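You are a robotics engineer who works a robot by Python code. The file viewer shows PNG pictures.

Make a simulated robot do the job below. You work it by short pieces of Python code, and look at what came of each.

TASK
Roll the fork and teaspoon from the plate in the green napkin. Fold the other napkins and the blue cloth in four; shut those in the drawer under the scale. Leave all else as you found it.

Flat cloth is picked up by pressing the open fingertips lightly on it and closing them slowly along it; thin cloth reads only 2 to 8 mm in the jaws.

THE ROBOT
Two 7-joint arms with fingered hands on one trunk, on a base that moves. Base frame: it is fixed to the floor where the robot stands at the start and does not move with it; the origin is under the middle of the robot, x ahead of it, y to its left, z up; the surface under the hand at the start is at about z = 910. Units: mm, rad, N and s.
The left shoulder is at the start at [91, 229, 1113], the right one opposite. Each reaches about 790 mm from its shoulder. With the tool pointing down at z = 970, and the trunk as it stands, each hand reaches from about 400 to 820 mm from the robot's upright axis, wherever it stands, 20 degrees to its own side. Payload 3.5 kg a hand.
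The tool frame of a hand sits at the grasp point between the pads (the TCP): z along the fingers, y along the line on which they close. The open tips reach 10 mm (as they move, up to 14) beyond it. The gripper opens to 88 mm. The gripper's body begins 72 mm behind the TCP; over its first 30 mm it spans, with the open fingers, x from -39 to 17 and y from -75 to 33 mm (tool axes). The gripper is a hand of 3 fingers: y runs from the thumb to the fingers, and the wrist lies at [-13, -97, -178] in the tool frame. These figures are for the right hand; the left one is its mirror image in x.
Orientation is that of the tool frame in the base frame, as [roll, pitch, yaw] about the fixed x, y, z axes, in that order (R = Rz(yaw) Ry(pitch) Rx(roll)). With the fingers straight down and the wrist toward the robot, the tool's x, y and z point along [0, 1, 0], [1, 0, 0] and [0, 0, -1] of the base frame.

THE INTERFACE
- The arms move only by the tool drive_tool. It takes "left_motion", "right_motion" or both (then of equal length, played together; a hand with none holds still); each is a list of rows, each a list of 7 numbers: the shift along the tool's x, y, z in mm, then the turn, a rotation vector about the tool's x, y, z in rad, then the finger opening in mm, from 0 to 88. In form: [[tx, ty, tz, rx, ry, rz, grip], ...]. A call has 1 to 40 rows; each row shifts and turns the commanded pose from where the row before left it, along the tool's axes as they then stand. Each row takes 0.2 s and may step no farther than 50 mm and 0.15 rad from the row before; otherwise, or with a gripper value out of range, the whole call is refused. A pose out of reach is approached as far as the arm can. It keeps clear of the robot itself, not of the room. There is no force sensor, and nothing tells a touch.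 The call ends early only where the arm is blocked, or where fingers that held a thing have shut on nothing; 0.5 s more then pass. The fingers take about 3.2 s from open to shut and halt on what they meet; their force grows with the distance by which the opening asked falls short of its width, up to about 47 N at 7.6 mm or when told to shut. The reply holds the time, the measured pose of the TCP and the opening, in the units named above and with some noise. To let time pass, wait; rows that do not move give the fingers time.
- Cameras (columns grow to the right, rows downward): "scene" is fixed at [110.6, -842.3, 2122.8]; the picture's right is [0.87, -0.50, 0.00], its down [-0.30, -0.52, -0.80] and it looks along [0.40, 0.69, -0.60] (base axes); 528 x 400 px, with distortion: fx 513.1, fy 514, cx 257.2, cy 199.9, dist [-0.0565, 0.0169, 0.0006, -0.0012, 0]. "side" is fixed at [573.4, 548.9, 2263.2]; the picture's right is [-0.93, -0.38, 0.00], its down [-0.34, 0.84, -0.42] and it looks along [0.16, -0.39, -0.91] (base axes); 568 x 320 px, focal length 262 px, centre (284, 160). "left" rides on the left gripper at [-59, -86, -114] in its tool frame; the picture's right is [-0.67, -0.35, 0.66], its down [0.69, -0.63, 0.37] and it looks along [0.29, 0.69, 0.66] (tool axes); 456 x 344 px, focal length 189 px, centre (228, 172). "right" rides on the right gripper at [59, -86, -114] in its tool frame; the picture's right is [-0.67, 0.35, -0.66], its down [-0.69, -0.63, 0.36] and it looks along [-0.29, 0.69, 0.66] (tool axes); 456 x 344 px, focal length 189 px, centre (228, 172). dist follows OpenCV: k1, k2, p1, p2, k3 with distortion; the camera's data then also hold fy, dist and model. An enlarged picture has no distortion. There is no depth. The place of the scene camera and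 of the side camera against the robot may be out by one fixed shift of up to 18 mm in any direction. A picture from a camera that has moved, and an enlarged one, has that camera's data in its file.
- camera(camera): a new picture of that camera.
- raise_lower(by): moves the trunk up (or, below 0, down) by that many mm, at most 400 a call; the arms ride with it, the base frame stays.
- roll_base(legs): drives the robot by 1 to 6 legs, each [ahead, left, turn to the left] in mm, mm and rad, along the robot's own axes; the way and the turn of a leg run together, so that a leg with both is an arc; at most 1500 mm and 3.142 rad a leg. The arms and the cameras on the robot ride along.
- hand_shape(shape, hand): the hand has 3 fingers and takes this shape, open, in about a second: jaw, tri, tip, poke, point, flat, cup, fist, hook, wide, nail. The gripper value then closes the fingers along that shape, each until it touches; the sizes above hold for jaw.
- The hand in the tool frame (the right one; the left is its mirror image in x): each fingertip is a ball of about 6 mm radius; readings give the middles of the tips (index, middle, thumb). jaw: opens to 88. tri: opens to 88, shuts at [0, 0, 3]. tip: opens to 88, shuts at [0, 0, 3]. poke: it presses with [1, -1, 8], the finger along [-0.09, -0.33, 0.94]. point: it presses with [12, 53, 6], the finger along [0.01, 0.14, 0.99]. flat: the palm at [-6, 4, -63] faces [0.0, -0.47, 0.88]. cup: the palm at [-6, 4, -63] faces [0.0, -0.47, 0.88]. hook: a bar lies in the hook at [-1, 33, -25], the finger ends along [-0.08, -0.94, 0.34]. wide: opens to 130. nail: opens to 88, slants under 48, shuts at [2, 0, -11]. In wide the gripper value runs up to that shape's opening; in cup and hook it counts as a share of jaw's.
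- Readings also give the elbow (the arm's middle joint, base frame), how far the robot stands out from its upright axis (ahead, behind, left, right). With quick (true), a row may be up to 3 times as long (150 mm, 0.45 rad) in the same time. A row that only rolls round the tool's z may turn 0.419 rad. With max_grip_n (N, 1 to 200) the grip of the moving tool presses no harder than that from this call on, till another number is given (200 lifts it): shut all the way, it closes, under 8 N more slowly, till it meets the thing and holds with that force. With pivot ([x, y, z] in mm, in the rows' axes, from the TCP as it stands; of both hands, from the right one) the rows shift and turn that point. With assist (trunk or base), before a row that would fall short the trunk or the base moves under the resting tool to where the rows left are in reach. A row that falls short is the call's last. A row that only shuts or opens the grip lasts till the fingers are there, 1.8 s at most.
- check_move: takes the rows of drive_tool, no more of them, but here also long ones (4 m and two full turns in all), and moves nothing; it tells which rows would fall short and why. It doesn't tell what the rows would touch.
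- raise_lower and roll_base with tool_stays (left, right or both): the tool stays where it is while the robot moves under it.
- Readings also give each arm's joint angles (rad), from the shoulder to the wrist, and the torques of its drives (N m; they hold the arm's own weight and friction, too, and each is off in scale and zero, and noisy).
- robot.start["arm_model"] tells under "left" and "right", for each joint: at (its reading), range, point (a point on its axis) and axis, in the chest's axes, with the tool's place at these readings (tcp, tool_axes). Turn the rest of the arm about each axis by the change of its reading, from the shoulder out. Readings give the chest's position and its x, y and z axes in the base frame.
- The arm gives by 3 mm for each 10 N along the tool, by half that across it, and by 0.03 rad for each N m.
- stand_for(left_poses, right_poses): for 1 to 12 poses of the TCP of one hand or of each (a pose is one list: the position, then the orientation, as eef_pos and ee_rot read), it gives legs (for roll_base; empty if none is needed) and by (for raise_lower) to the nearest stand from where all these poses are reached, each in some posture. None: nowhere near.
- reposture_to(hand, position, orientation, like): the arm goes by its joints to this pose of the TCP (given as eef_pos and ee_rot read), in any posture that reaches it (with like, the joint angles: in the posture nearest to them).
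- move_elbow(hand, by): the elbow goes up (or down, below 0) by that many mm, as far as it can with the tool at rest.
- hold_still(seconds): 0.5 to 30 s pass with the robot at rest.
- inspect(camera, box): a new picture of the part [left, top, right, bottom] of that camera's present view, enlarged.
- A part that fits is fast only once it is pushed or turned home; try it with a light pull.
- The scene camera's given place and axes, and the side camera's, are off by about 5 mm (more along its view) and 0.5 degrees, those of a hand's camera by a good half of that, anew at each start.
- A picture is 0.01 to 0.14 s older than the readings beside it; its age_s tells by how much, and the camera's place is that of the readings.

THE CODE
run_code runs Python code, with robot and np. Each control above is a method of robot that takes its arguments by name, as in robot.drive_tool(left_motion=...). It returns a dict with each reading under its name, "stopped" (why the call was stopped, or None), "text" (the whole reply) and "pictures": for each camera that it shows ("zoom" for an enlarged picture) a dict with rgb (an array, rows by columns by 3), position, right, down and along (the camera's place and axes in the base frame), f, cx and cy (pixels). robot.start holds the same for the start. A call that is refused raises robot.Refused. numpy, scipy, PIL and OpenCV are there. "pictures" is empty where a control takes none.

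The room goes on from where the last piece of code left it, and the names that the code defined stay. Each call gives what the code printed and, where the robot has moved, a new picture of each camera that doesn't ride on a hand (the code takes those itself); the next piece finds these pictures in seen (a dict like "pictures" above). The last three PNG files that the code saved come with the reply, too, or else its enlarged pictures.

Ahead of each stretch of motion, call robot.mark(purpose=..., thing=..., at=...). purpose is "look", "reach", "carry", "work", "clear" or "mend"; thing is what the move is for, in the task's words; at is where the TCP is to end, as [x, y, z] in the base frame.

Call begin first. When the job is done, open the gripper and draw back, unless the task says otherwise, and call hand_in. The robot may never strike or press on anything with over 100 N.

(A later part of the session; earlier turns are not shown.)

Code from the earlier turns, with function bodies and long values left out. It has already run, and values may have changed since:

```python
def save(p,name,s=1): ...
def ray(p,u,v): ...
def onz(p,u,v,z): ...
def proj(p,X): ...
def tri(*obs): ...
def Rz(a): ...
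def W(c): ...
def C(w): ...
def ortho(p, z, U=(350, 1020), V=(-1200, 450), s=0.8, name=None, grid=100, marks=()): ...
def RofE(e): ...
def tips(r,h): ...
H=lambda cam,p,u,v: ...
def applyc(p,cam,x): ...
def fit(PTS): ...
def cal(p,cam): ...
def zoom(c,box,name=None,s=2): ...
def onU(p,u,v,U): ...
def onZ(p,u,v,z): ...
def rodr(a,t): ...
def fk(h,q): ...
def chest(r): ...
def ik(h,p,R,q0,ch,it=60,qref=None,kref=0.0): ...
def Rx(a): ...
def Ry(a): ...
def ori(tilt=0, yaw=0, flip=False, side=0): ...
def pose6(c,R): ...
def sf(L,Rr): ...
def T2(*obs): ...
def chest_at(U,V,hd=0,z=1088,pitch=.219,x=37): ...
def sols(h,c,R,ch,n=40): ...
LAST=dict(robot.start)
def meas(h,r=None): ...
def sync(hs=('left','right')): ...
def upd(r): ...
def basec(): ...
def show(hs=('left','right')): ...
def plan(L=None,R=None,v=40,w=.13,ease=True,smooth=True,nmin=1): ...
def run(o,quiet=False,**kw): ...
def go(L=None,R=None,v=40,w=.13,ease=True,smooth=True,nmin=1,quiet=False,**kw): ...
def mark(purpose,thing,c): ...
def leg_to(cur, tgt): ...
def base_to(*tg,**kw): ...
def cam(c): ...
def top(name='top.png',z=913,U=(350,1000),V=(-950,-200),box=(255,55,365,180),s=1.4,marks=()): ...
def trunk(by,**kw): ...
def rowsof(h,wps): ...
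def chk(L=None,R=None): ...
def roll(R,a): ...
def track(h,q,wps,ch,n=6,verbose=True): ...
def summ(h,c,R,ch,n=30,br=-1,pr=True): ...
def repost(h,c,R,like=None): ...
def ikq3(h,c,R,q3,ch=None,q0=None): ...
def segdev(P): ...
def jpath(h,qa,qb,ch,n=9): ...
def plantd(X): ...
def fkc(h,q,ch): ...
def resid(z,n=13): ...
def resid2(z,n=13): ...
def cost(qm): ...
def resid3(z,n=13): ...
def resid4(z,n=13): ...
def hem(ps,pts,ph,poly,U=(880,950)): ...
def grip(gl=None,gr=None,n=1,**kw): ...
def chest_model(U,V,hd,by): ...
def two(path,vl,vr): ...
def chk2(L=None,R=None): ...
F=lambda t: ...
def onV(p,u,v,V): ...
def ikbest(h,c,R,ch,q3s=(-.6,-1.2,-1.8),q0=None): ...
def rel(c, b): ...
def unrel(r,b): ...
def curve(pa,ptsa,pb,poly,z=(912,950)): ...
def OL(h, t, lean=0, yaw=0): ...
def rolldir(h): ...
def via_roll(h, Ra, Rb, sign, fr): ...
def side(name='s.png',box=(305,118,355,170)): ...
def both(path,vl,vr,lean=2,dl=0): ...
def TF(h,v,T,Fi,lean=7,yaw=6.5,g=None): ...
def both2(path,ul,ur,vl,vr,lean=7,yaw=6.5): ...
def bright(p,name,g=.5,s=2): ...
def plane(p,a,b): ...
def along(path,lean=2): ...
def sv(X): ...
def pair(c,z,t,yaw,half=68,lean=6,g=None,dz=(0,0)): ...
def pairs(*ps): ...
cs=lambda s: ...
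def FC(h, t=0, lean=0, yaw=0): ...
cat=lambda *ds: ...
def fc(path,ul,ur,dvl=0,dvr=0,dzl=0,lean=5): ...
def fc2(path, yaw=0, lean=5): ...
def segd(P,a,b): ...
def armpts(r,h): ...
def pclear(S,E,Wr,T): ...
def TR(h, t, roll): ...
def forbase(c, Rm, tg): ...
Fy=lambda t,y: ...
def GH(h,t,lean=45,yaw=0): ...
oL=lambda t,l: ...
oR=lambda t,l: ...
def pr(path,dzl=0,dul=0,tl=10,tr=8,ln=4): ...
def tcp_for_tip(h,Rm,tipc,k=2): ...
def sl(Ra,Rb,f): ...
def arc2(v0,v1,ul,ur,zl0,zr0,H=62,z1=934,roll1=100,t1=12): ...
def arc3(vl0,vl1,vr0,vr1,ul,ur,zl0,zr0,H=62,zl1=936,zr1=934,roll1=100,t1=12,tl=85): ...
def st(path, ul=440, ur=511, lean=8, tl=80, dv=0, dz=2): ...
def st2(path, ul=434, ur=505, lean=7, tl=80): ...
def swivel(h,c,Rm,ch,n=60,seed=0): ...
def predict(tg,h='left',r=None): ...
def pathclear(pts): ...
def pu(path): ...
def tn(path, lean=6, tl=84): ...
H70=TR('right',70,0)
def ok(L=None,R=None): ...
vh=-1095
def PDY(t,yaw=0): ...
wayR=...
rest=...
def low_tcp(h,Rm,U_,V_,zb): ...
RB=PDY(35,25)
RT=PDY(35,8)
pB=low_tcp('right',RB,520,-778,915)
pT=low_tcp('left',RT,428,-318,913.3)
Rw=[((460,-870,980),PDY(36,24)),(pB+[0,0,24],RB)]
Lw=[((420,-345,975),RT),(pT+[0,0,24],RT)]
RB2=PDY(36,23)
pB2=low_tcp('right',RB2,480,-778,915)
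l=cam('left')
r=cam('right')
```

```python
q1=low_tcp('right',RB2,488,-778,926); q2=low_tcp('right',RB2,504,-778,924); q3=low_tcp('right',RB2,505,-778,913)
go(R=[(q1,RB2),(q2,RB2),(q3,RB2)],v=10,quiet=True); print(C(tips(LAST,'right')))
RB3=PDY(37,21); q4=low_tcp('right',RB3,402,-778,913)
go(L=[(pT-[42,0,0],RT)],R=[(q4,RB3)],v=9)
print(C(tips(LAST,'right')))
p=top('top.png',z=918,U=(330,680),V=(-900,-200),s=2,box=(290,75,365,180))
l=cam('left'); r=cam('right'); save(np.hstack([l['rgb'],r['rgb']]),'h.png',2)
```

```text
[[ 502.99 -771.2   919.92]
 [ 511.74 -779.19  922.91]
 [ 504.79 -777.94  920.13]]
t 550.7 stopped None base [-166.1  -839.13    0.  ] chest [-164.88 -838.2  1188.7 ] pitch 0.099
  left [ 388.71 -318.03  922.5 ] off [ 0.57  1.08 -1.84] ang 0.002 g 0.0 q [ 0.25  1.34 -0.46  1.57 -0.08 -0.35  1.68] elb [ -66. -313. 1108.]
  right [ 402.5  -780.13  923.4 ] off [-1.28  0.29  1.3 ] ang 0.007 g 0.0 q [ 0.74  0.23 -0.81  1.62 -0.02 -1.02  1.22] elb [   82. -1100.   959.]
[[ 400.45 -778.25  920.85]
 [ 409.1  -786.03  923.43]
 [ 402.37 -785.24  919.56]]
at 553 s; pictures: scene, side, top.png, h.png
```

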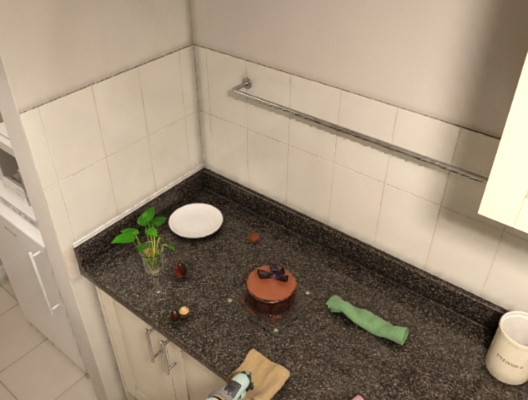

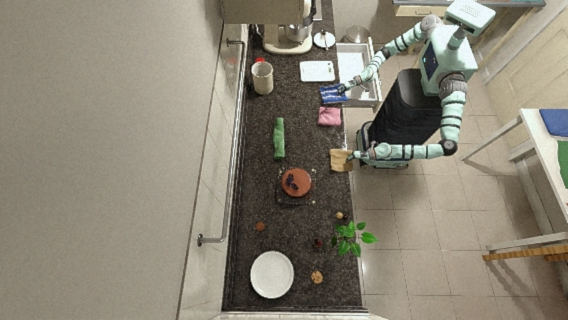

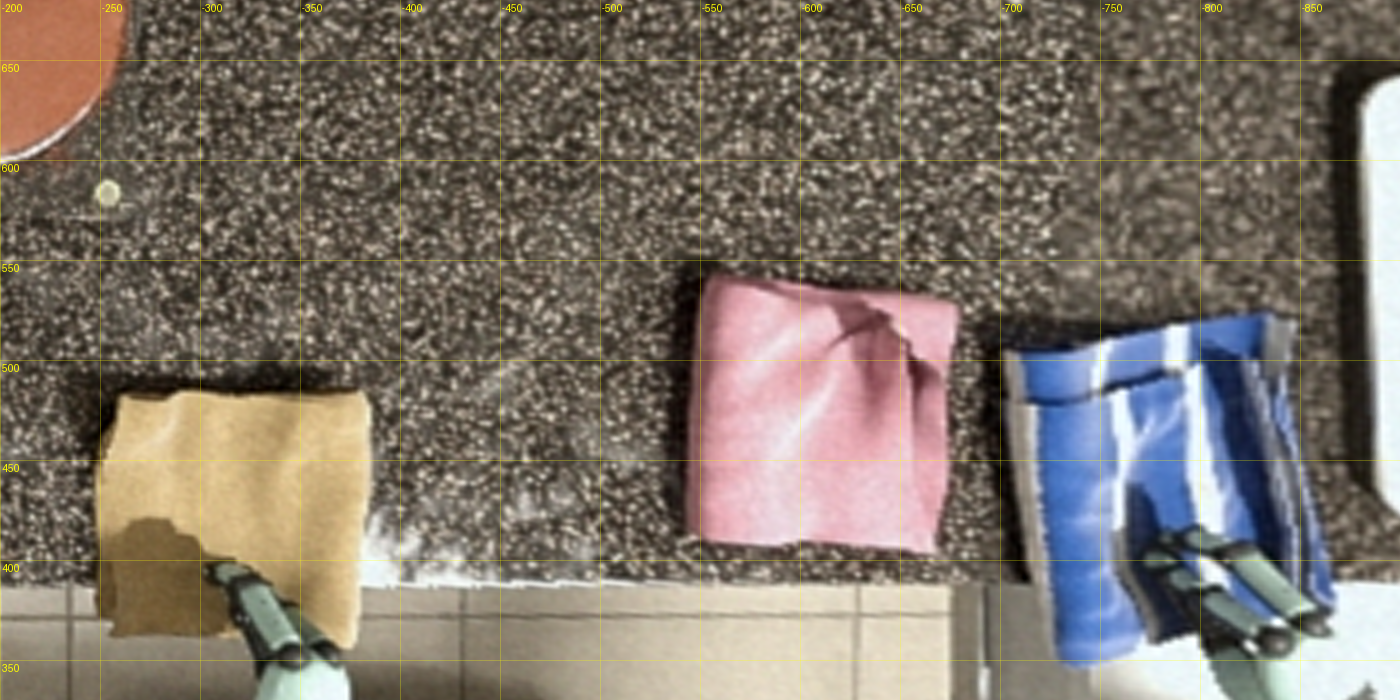

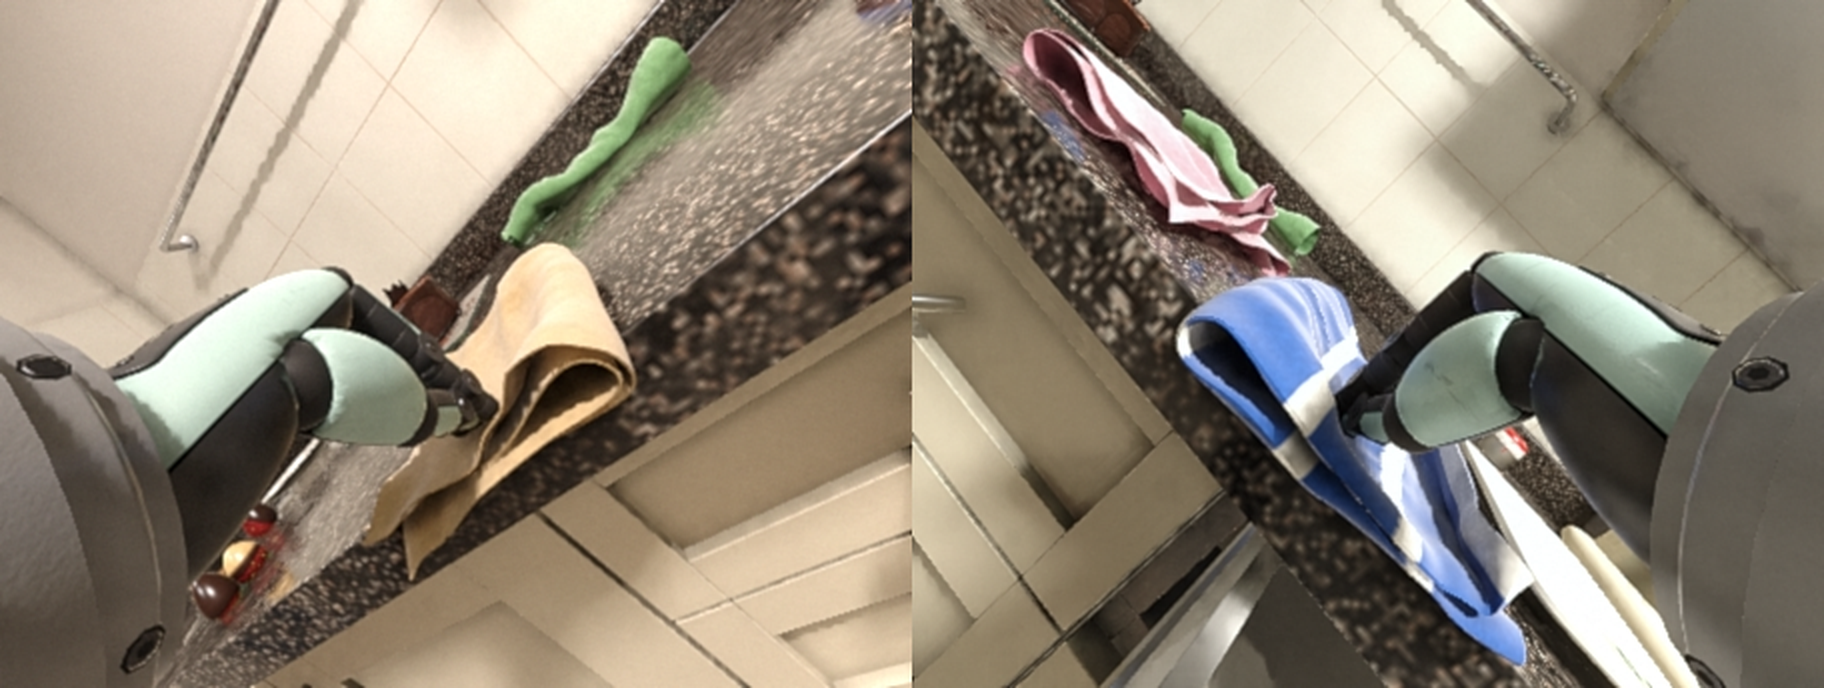

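```python
lz=zoom('left',(170,150,330,300)); rz=zoom('right',(120,135,320,340)); save(np.hstack([lz['rgb'],rz['rgb']]),'h.png',2)
st_=zoom('side',(325,143,365,177),'s.png'); sb=zoom('side',(314,78,358,110),'s2.png')
```

```text
at 557 s; pictures: h.png, s.png, s2.png
```

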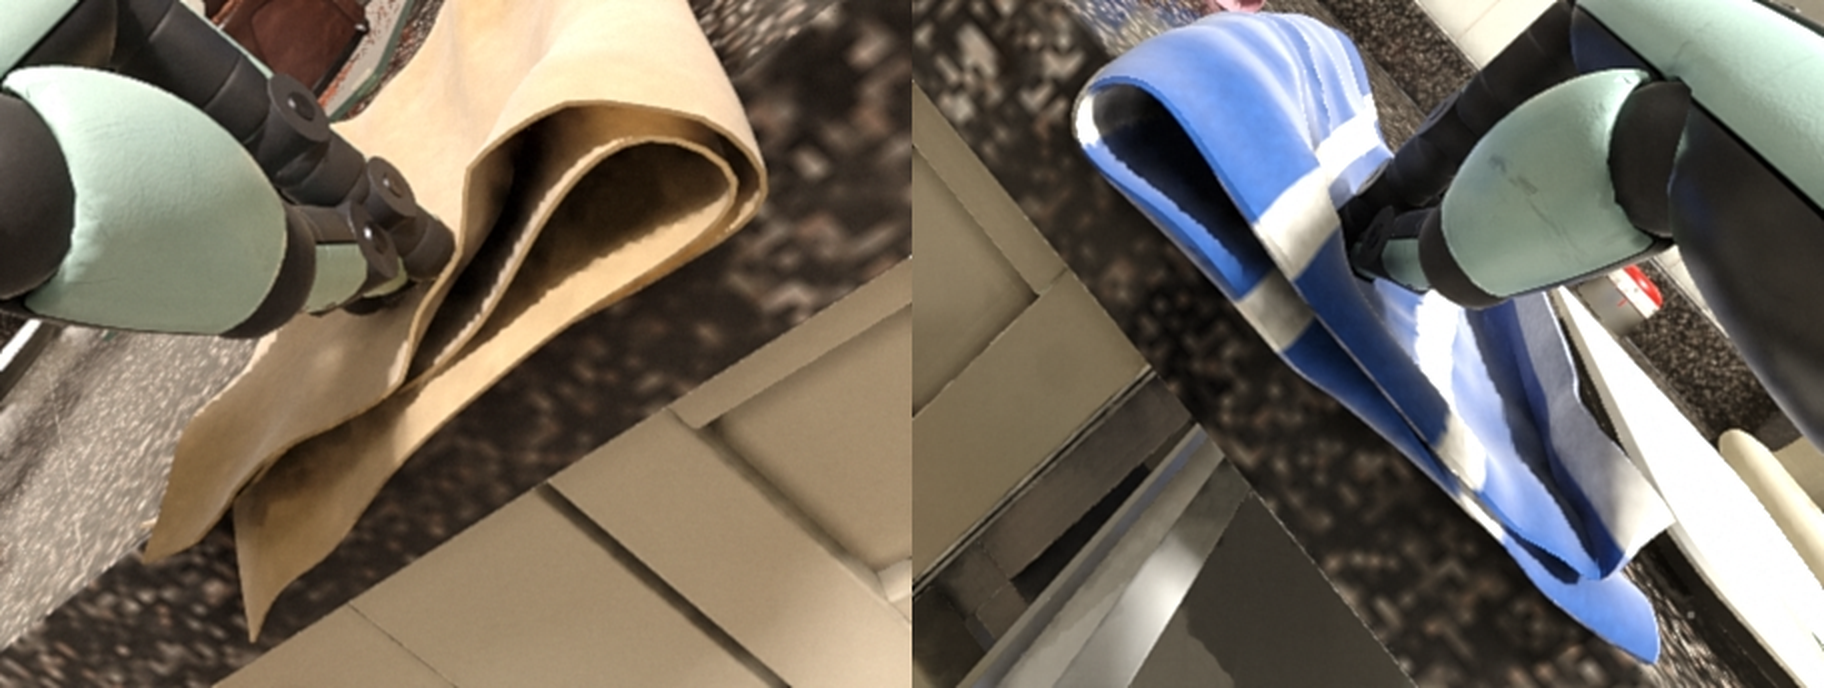

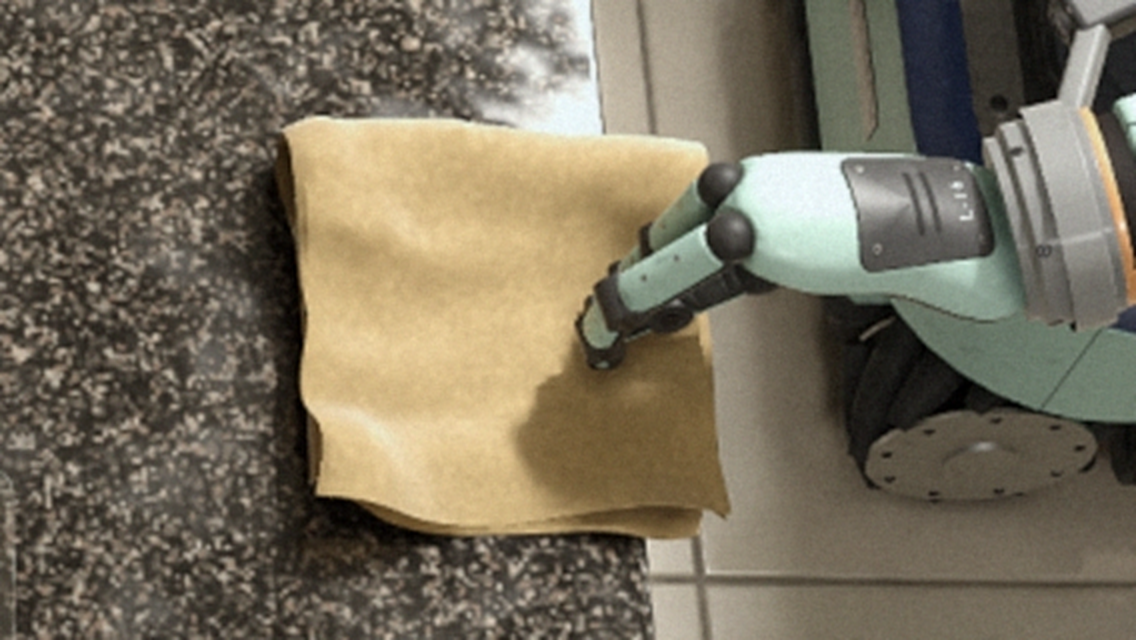

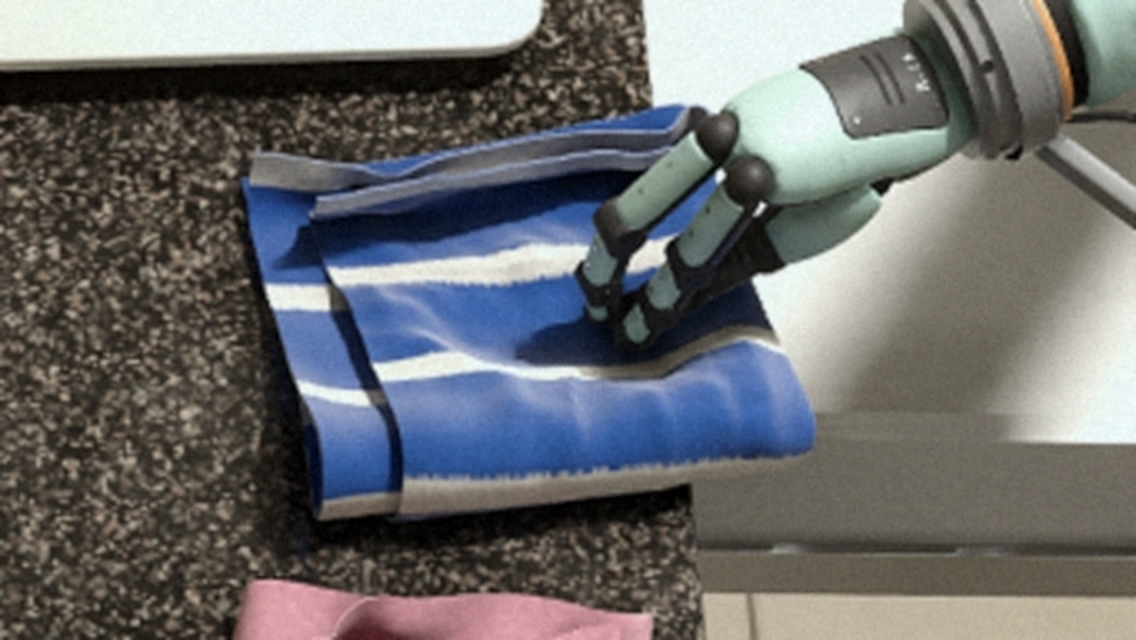

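```python
GB=PDY(55,13); GT=PDY(80,6)
Rw=[((398,-782,955),PDY(40,19),10),((348,-795,958),PDY(49,15),52),((333,-801,930),GB,52),((375,-791,921),GB,52)]
Lw=[((386,-318,952),PDY(40,8),10),((338,-321,950),PDY(62,7),48),((328,-323,922),GT,48),((371,-318,916),GT,48)]
print(ok(L=Lw,R=Rw))
for h,w_ in (('left',Lw),('right',Rw)): print(track(h,LAST[h+'_joint angles'],w_,chest(LAST))[1:])
```

```text
True
   left [ 386 -318  952] [ 0.16  1.3  -0.31  1.61 -0.17 -0.35  1.71] err 0 0.00 elb [ -80. -313. 1099.] wr [ 198. -332. 1026.]
   left [ 338 -321  950] [-0.02  0.55  0.38  1.63 -0.94  0.2   1.42] err 0 0.00 elb [-134. -433.  933.] wr [ 135. -333.  948.]
   left [ 328 -323  922] [ 0.17  0.23  0.72  1.33 -0.91  0.89  0.69] err 0 0.00 elb [ -80. -515.  898.] wr [ 136. -330.  857.]
   left [ 371 -318  916] [ 0.3   0.28  0.72  1.13 -0.91  0.94  0.6 ] err 0 0.00 elb [ -38. -504.  912.] wr [ 179. -326.  852.]
(np.float64(0.225626071256357), np.float64(0.6276939006794152))
   right [ 398 -782  955] [ 0.73  0.21 -0.78  1.68 -0.06 -1.09  1.23] err 0 0.00 elb [   79. -1093.   958.] wr [ 224. -855. 1029.]
   right [ 348 -795  958] [ 0.55  0.2  -0.84  1.85 -0.4  -1.11  1.36] err 0 0.00 elb [   29. -1102.   924.] wr [ 160. -858. 1002.]
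   right [ 333 -801  930] [ 0.45  0.21 -0.91  1.79 -0.73 -1.04  1.57] err 0 0.00 elb [    2. -1107.   911.] wr [ 140. -859.  953.]
   right [ 375 -791  921] [ 0.55  0.17 -0.88  1.61 -0.75 -0.97  1.64] err 0 0.00 elb [   29. -1091.   923.] wr [ 182. -849.  944.]
(np.float64(0.13567137172222113), np.float64(0.5697828085997858))
at 559 s; pictures: scene, side
```

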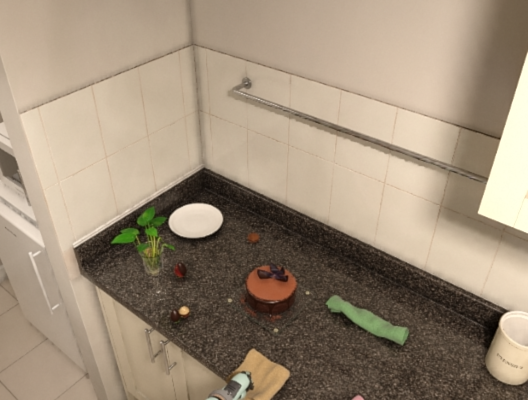

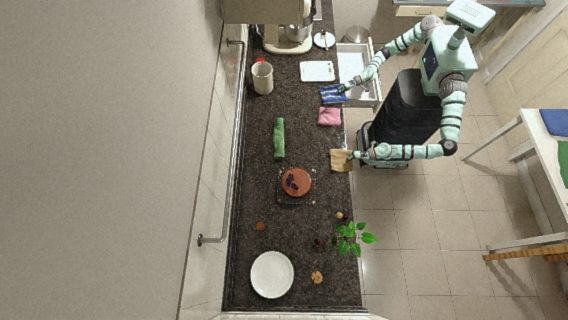

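```python
GB=PDY(52,13)
Rw=[((398,-782,955),PDY(40,19),10),((348,-795,958),PDY(48,15),52),((334,-801,931),GB,52),((375,-791,921),GB,52)]
mark('reach','blue cloth and tan napkin',(377,-791,920))
go(L=Lw[:3],R=Rw[:3],v=14,w=.1,quiet=True); print(LAST['left_grip_width'],LAST['right_grip_width'])
go(L=Lw[3:],R=Rw[3:],v=10)
print(C(tips(LAST,'left')),C(tips(LAST,'right')))
lz=zoom('left',(150,100,330,290)); rz=zoom('right',(126,100,306,290)); save(np.hstack([lz['rgb'],rz['rgb']]),'h.png',2)
p=top('top.png',z=918,U=(330,680),V=(-900,-200),s=2,box=(290,75,365,180))
```

```text
47.8 52.8
t 563.7 stopped None base [-166.1  -839.13    0.  ] chest [-164.75 -838.68 1187.8 ] pitch 0.100
  left [ 371.6  -317.11  914.5 ] off [ 0.6   0.89 -1.5 ] ang 0.002 g 47.8 q [ 0.3   0.28  0.72  1.14 -0.91  0.94  0.61] elb [ -39. -505.  910.]
  right [ 373.3  -790.52  921.5 ] off [-1.7   0.48  0.5 ] ang 0.005 g 52.8 q [ 0.56  0.18 -0.87  1.66 -0.63 -1.01  1.56] elb [   33. -1094.   924.]
[[ 379.98 -320.84  943.57]
 [ 378.02 -307.37  943.24]
 [ 369.24 -317.69  883.55]] [[ 394.4  -781.09  944.1 ]
 [ 397.27 -794.49  944.1 ]
 [ 356.19 -793.68  894.97]]
at 564 s; pictures: scene, side, h.png, top.png
```

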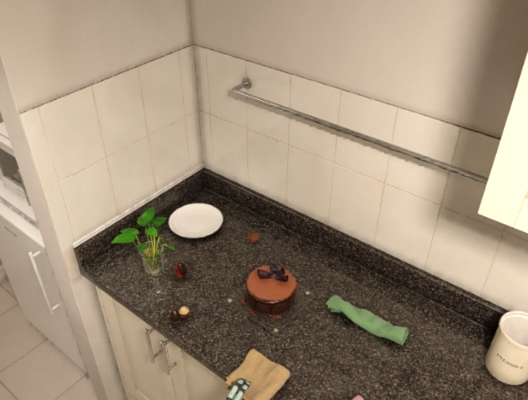

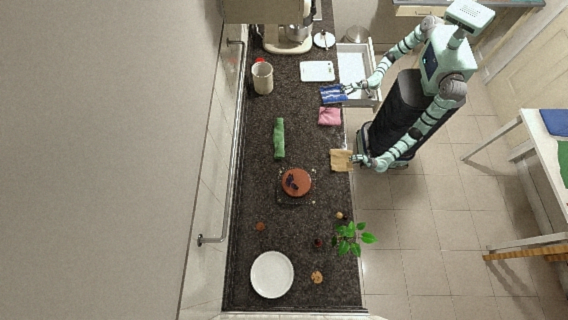

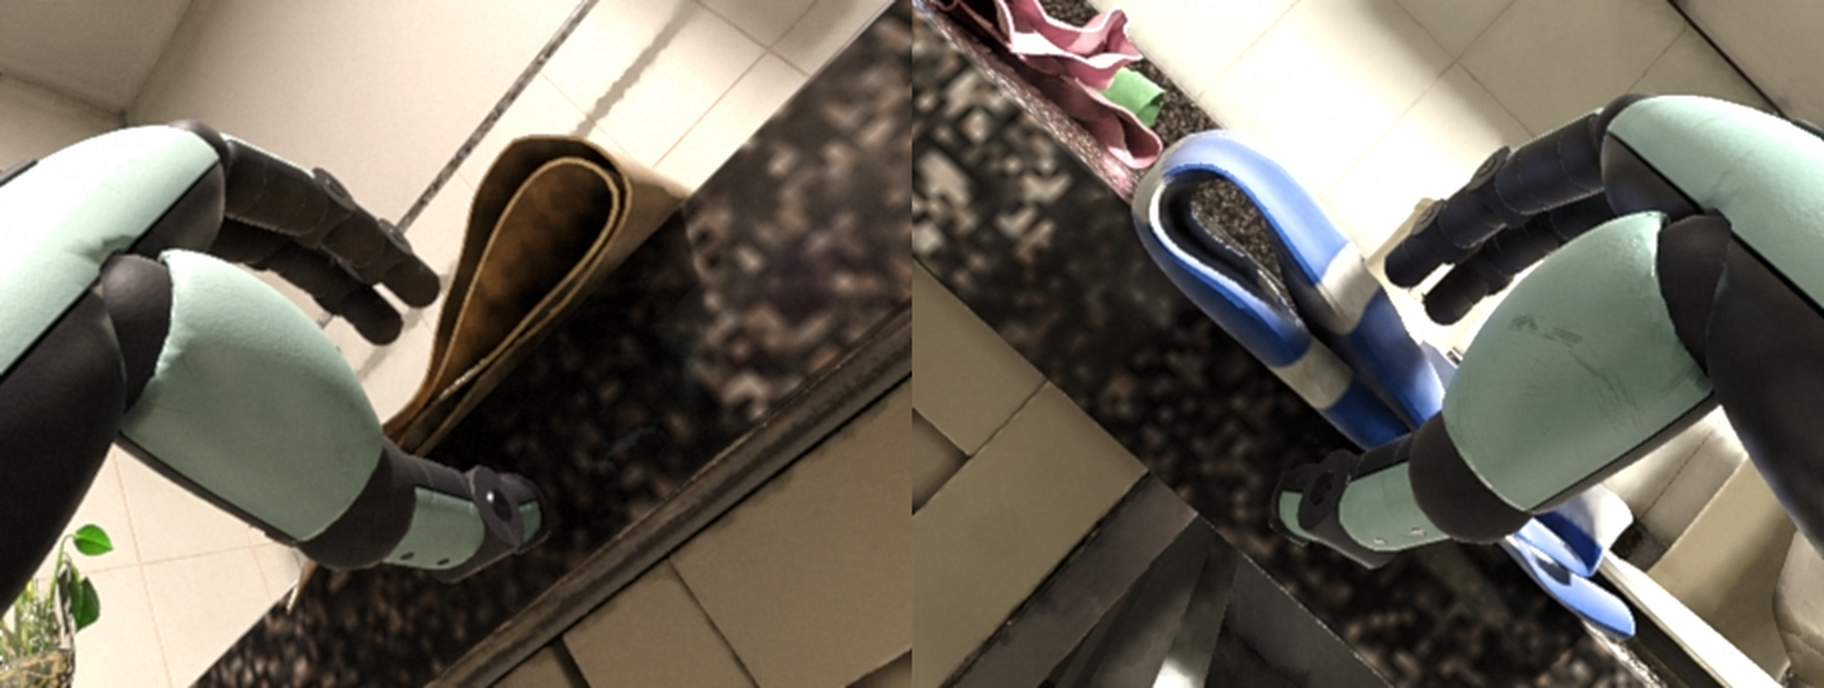

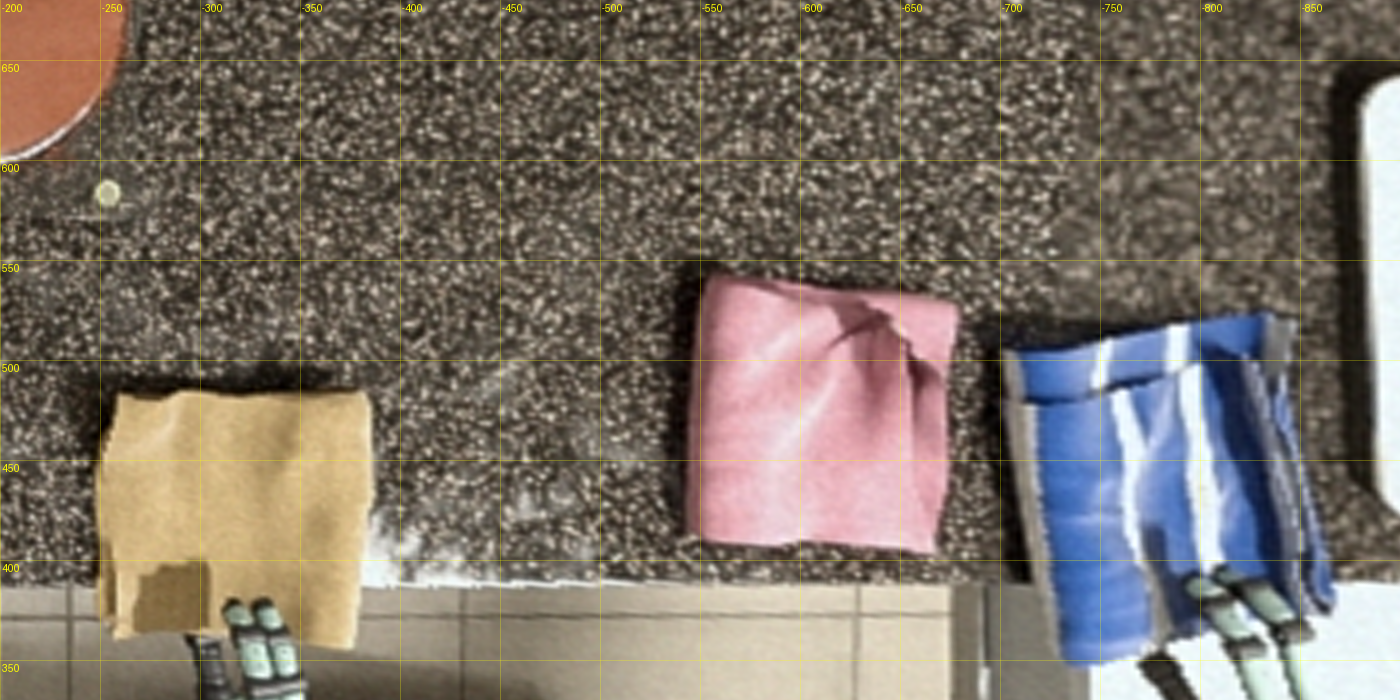

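```python
go(L=[((374,-318,917),GT,48)],R=[((383,-790,920),GB,52)],v=8,quiet=True)
grip(0,0,1,max_grip_n=10)
if max(LAST['left_grip_width'],LAST['right_grip_width'])>10: grip(0,0,1)
print(C(tips(LAST,'left')),C(tips(LAST,'right')))
lz=zoom('left',(150,100,330,290)); rz=zoom('right',(126,100,306,290)); save(np.hstack([lz['rgb'],rz['rgb']]),'h.png',2)
p=top('top.png',z=918,U=(330,680),V=(-900,-200),s=2,box=(290,75,365,180))
```

```text
t 567.3 stopped None base [-166.1  -839.13    0.  ] chest [-165.63 -839.31 1187.9 ] pitch 0.099
  left [ 373.63 -317.68  916.2 ] off [-0.37  0.32 -0.8 ] ang 0.002 g 0.0 q [ 0.3   0.28  0.72  1.14 -0.91  0.93  0.61] elb [ -37. -504.  911.]
  right [ 381.35 -789.66  921.5 ] off [-1.65  0.34  1.5 ] ang 0.005 g 0.0 q [ 0.58  0.17 -0.87  1.62 -0.63 -1.    1.56] elb [   38. -1092.   927.]
[[ 376.93 -318.34  917.77]
 [ 378.03 -307.57  918.69]
 [ 376.04 -316.34  906.41]] [[ 385.35 -785.84  920.94]
 [ 388.3  -797.38  920.28]
 [ 379.36 -790.67  910.76]]
at 568 s; pictures: scene, side, h.png, top.png
```

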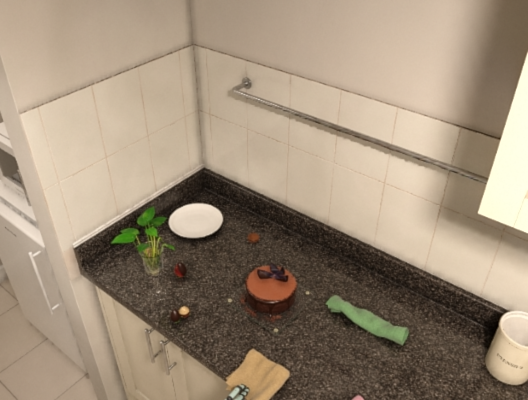

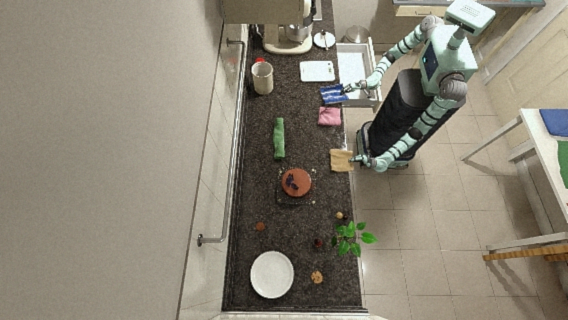

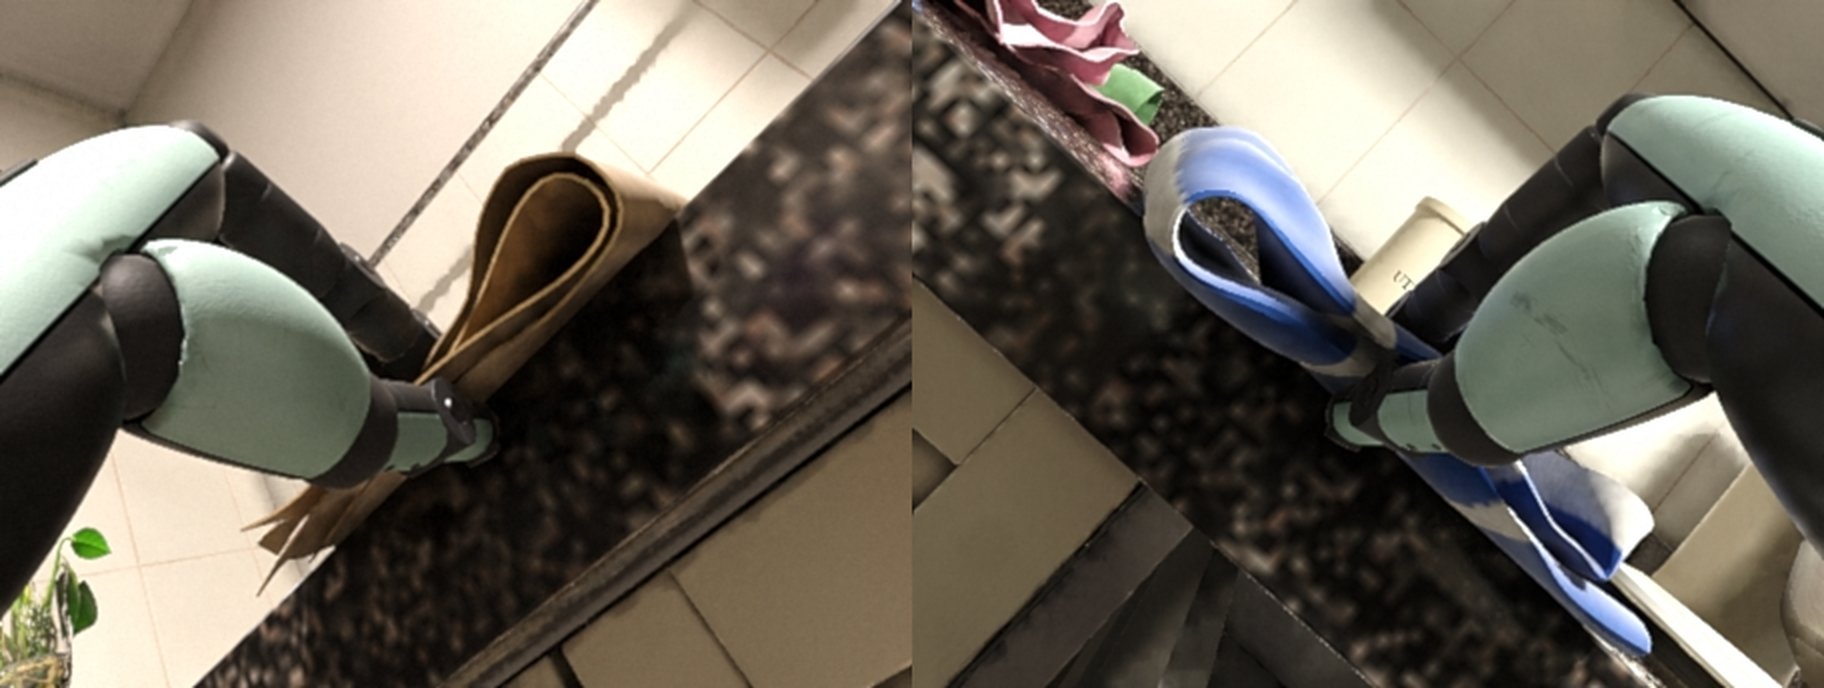

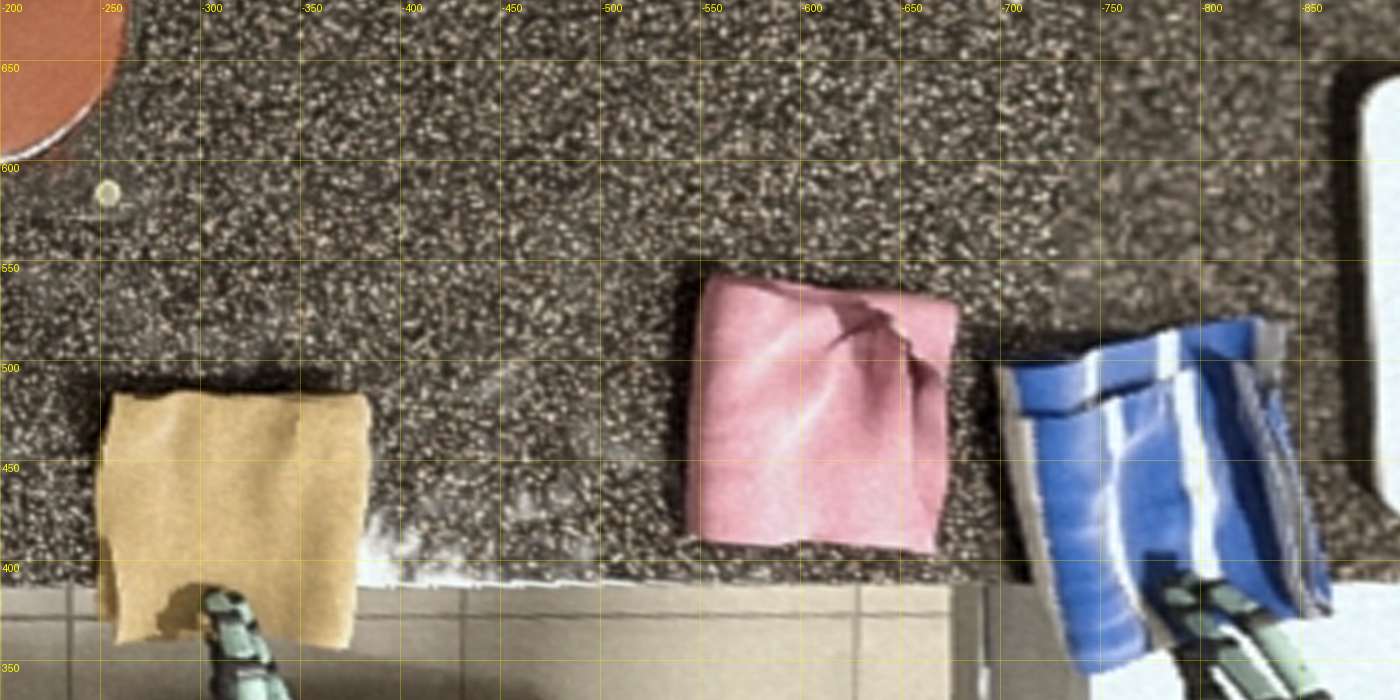

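```python
Rw=[((390,-789,965),PDY(44,13)),((395,-790,1020),PDY(34,12)),((375,-800,1068),PDY(26,10))]
Lw=[((382,-318,960),PDY(66,6)),((388,-322,1005),PDY(50,5)),((372,-335,1048),PDY(36,3))]
print(ok(L=Lw,R=Rw))
mark('carry','blue cloth',(212,-1222,778))
go(L=Lw,R=Rw,v=15,w=.09)
l=cam('left'); r=cam('right'); save(np.hstack([l['rgb'],r['rgb']]),'h.png',2)
sd=zoom('side',(305,55,405,175),'s.png'); ps=zoom('scene',(200,300,420,400),'s2.png')
```

```text
True
t 570.4 stopped None base [-166.19 -839.09    0.  ] chest [-164.72 -838.05 1188.7 ] pitch 0.099
  left [ 372.73 -333.63 1046.1 ] off [ 0.73  1.37 -1.9 ] ang 0.007 g 0.0 q [ 0.24  1.75 -0.47  1.79 -0.03 -0.3   1.95] elb [ -83. -304. 1231.]
  right [ 373.63 -798.58 1068.7 ] off [-1.37  1.42  0.7 ] ang 0.006 g 0.0 q [ 1.04  0.21 -0.68  1.86  0.64 -1.94  1.48] elb [  146. -1073.  1030.]
at 572 s; pictures: scene, side, h.png, s.png, s2.png
```

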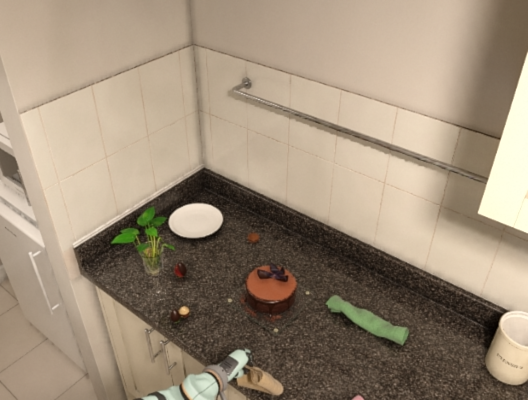

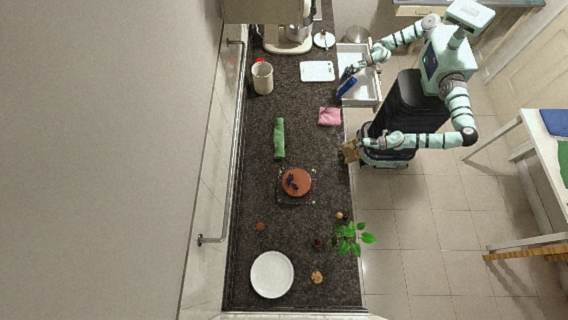

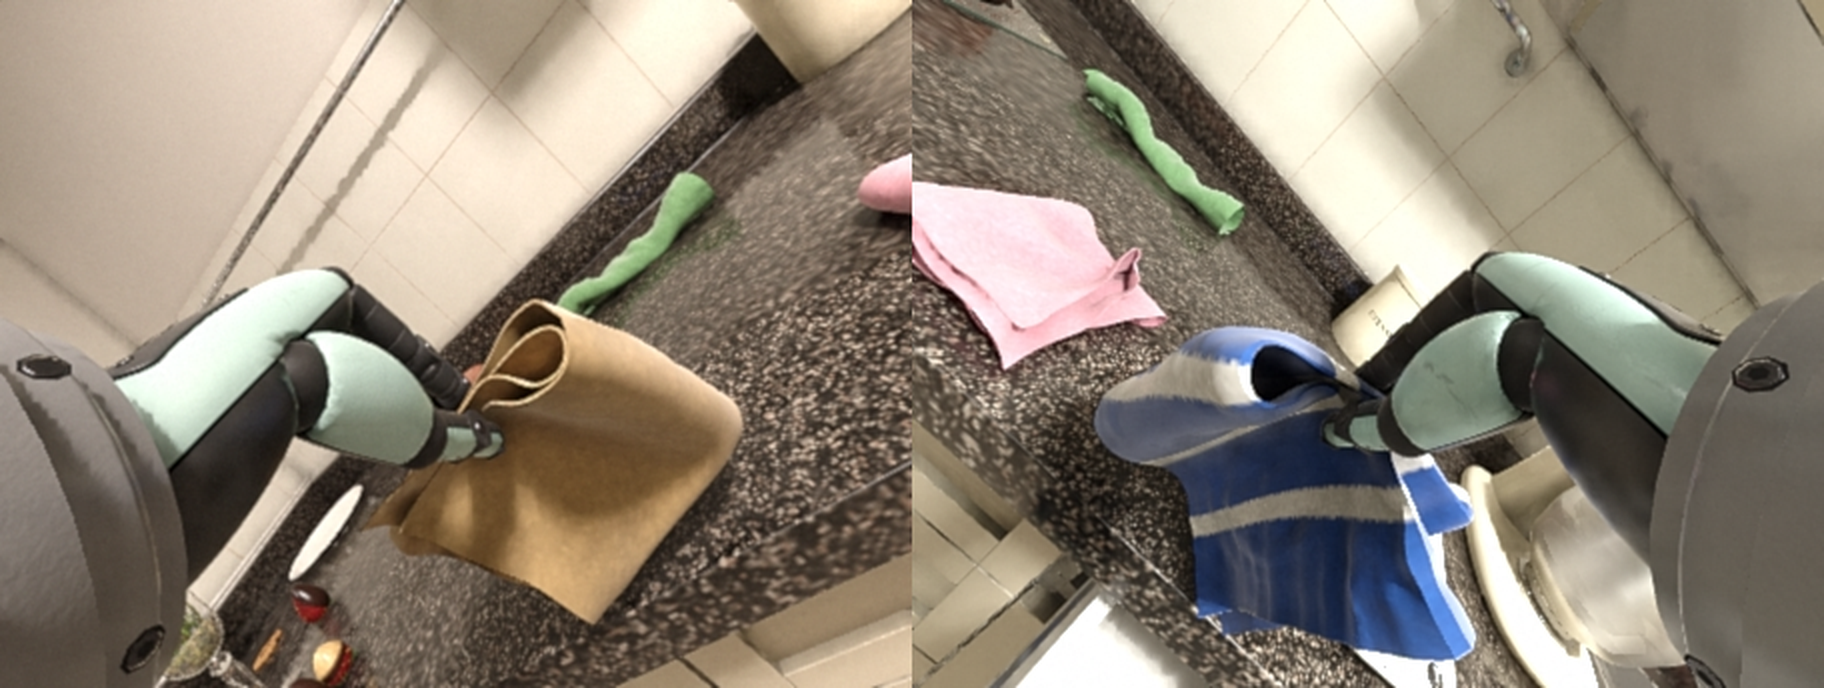

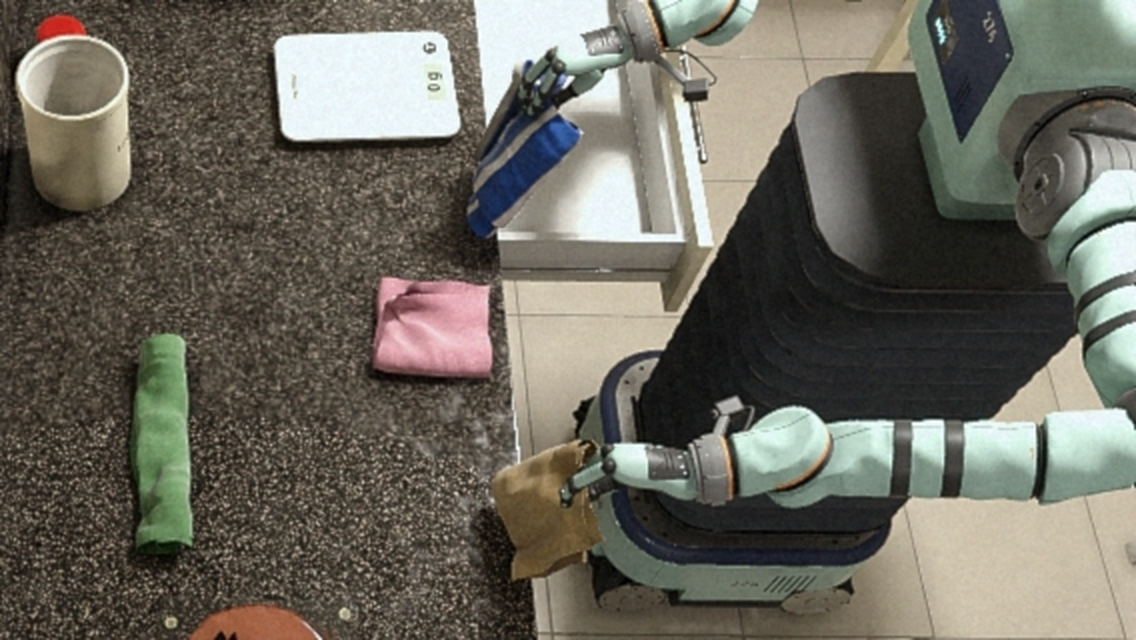

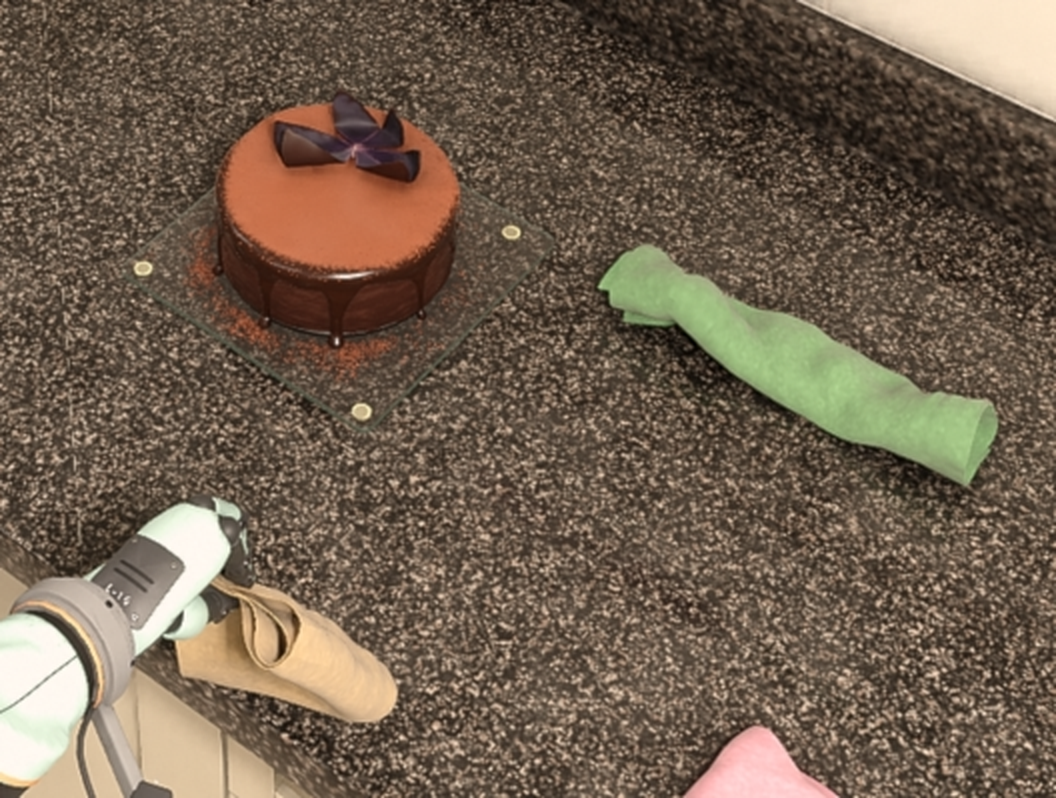

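```python
print(T2((r,(1100-912)/2,425/2),(sd,480,232)))
Rw=[((335,-900,1066),PDY(24,7)),((328,-1130,1030),PDY(22,3)),((332,-1220,965),PDY(22,1)),((335,-1222,915),PDY(22,1))]
lay=[((305,-1222,862),PDY(15,1)),((258,-1222,810),PDY(4,1)),((218,-1222,782),PDY(-4,1))]
print(ok(R=Rw+lay)); print(track('right',LAST['right_joint angles'],Rw+lay,chest(LAST))[1:])
go(R=Rw,v=28)
r=cam('right'); save(r['rgb'],'h.png',2)
sd=zoom('side',(325,30,395,115),'s.png')
```

```text
(array([ 410.07, -730.38,  932.03]), [3.9, 3.9])
True
   right [ 335 -900 1066] [ 0.84  0.35 -0.52  2.18  0.8  -2.14  1.48] err 0 0.00 elb [  111. -1133.   994.] wr [ 177. -932. 1189.]
   right [  328 -1130  1030] [ 0.36  0.87 -0.03  2.26  1.   -1.58  1.06] err 0 0.00 elb [  -20. -1300.  1006.] wr [  172. -1151.  1159.]
   right [  332 -1220   965] [ 0.12  0.88  0.1   2.06  0.94 -1.18  0.72] err 0 0.00 elb [  -84. -1313.   998.] wr [  176. -1235.  1094.]
   right [  335 -1222   915] [ 0.08  0.8   0.05  1.98  0.82 -1.03  0.62] err 0 0.00 elb [  -95. -1297.   978.] wr [  179. -1237.  1044.]
   right [  305 -1222   862] [ 0.02  0.79  0.01  1.95  0.83 -1.04  0.61] err 0 0.00 elb [ -114. -1294.   973.] wr [  166. -1237.  1009.]
   right [  258 -1222   810] [-0.05  0.81 -0.04  1.94  0.9  -1.14  0.63] err 0 0.00 elb [ -132. -1297.   976.] wr [  149. -1237.   981.]
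   right [  218 -1222   782] [-0.1   0.83 -0.07  1.95  0.95 -1.22  0.67] err 0 0.00 elb [ -146. -1301.   981.] wr [  134. -1236.   966.]
(np.float64(0.14853370388625953), np.float64(0.20863263212297767))
t 575.7 stopped None base [-166.1  -839.13    0.  ] chest [-165.55 -839.66 1188.8 ] pitch 0.098
  right [  334.84 -1222.72   915.3 ] off [-0.16 -0.72  0.3 ] ang 0.005 g 0.0 q [ 0.08  0.73  0.11  1.99  0.84 -1.08  0.55] elb [  -95. -1283.   963.]
at 576 s; pictures: scene, side, h.png, s.png
```

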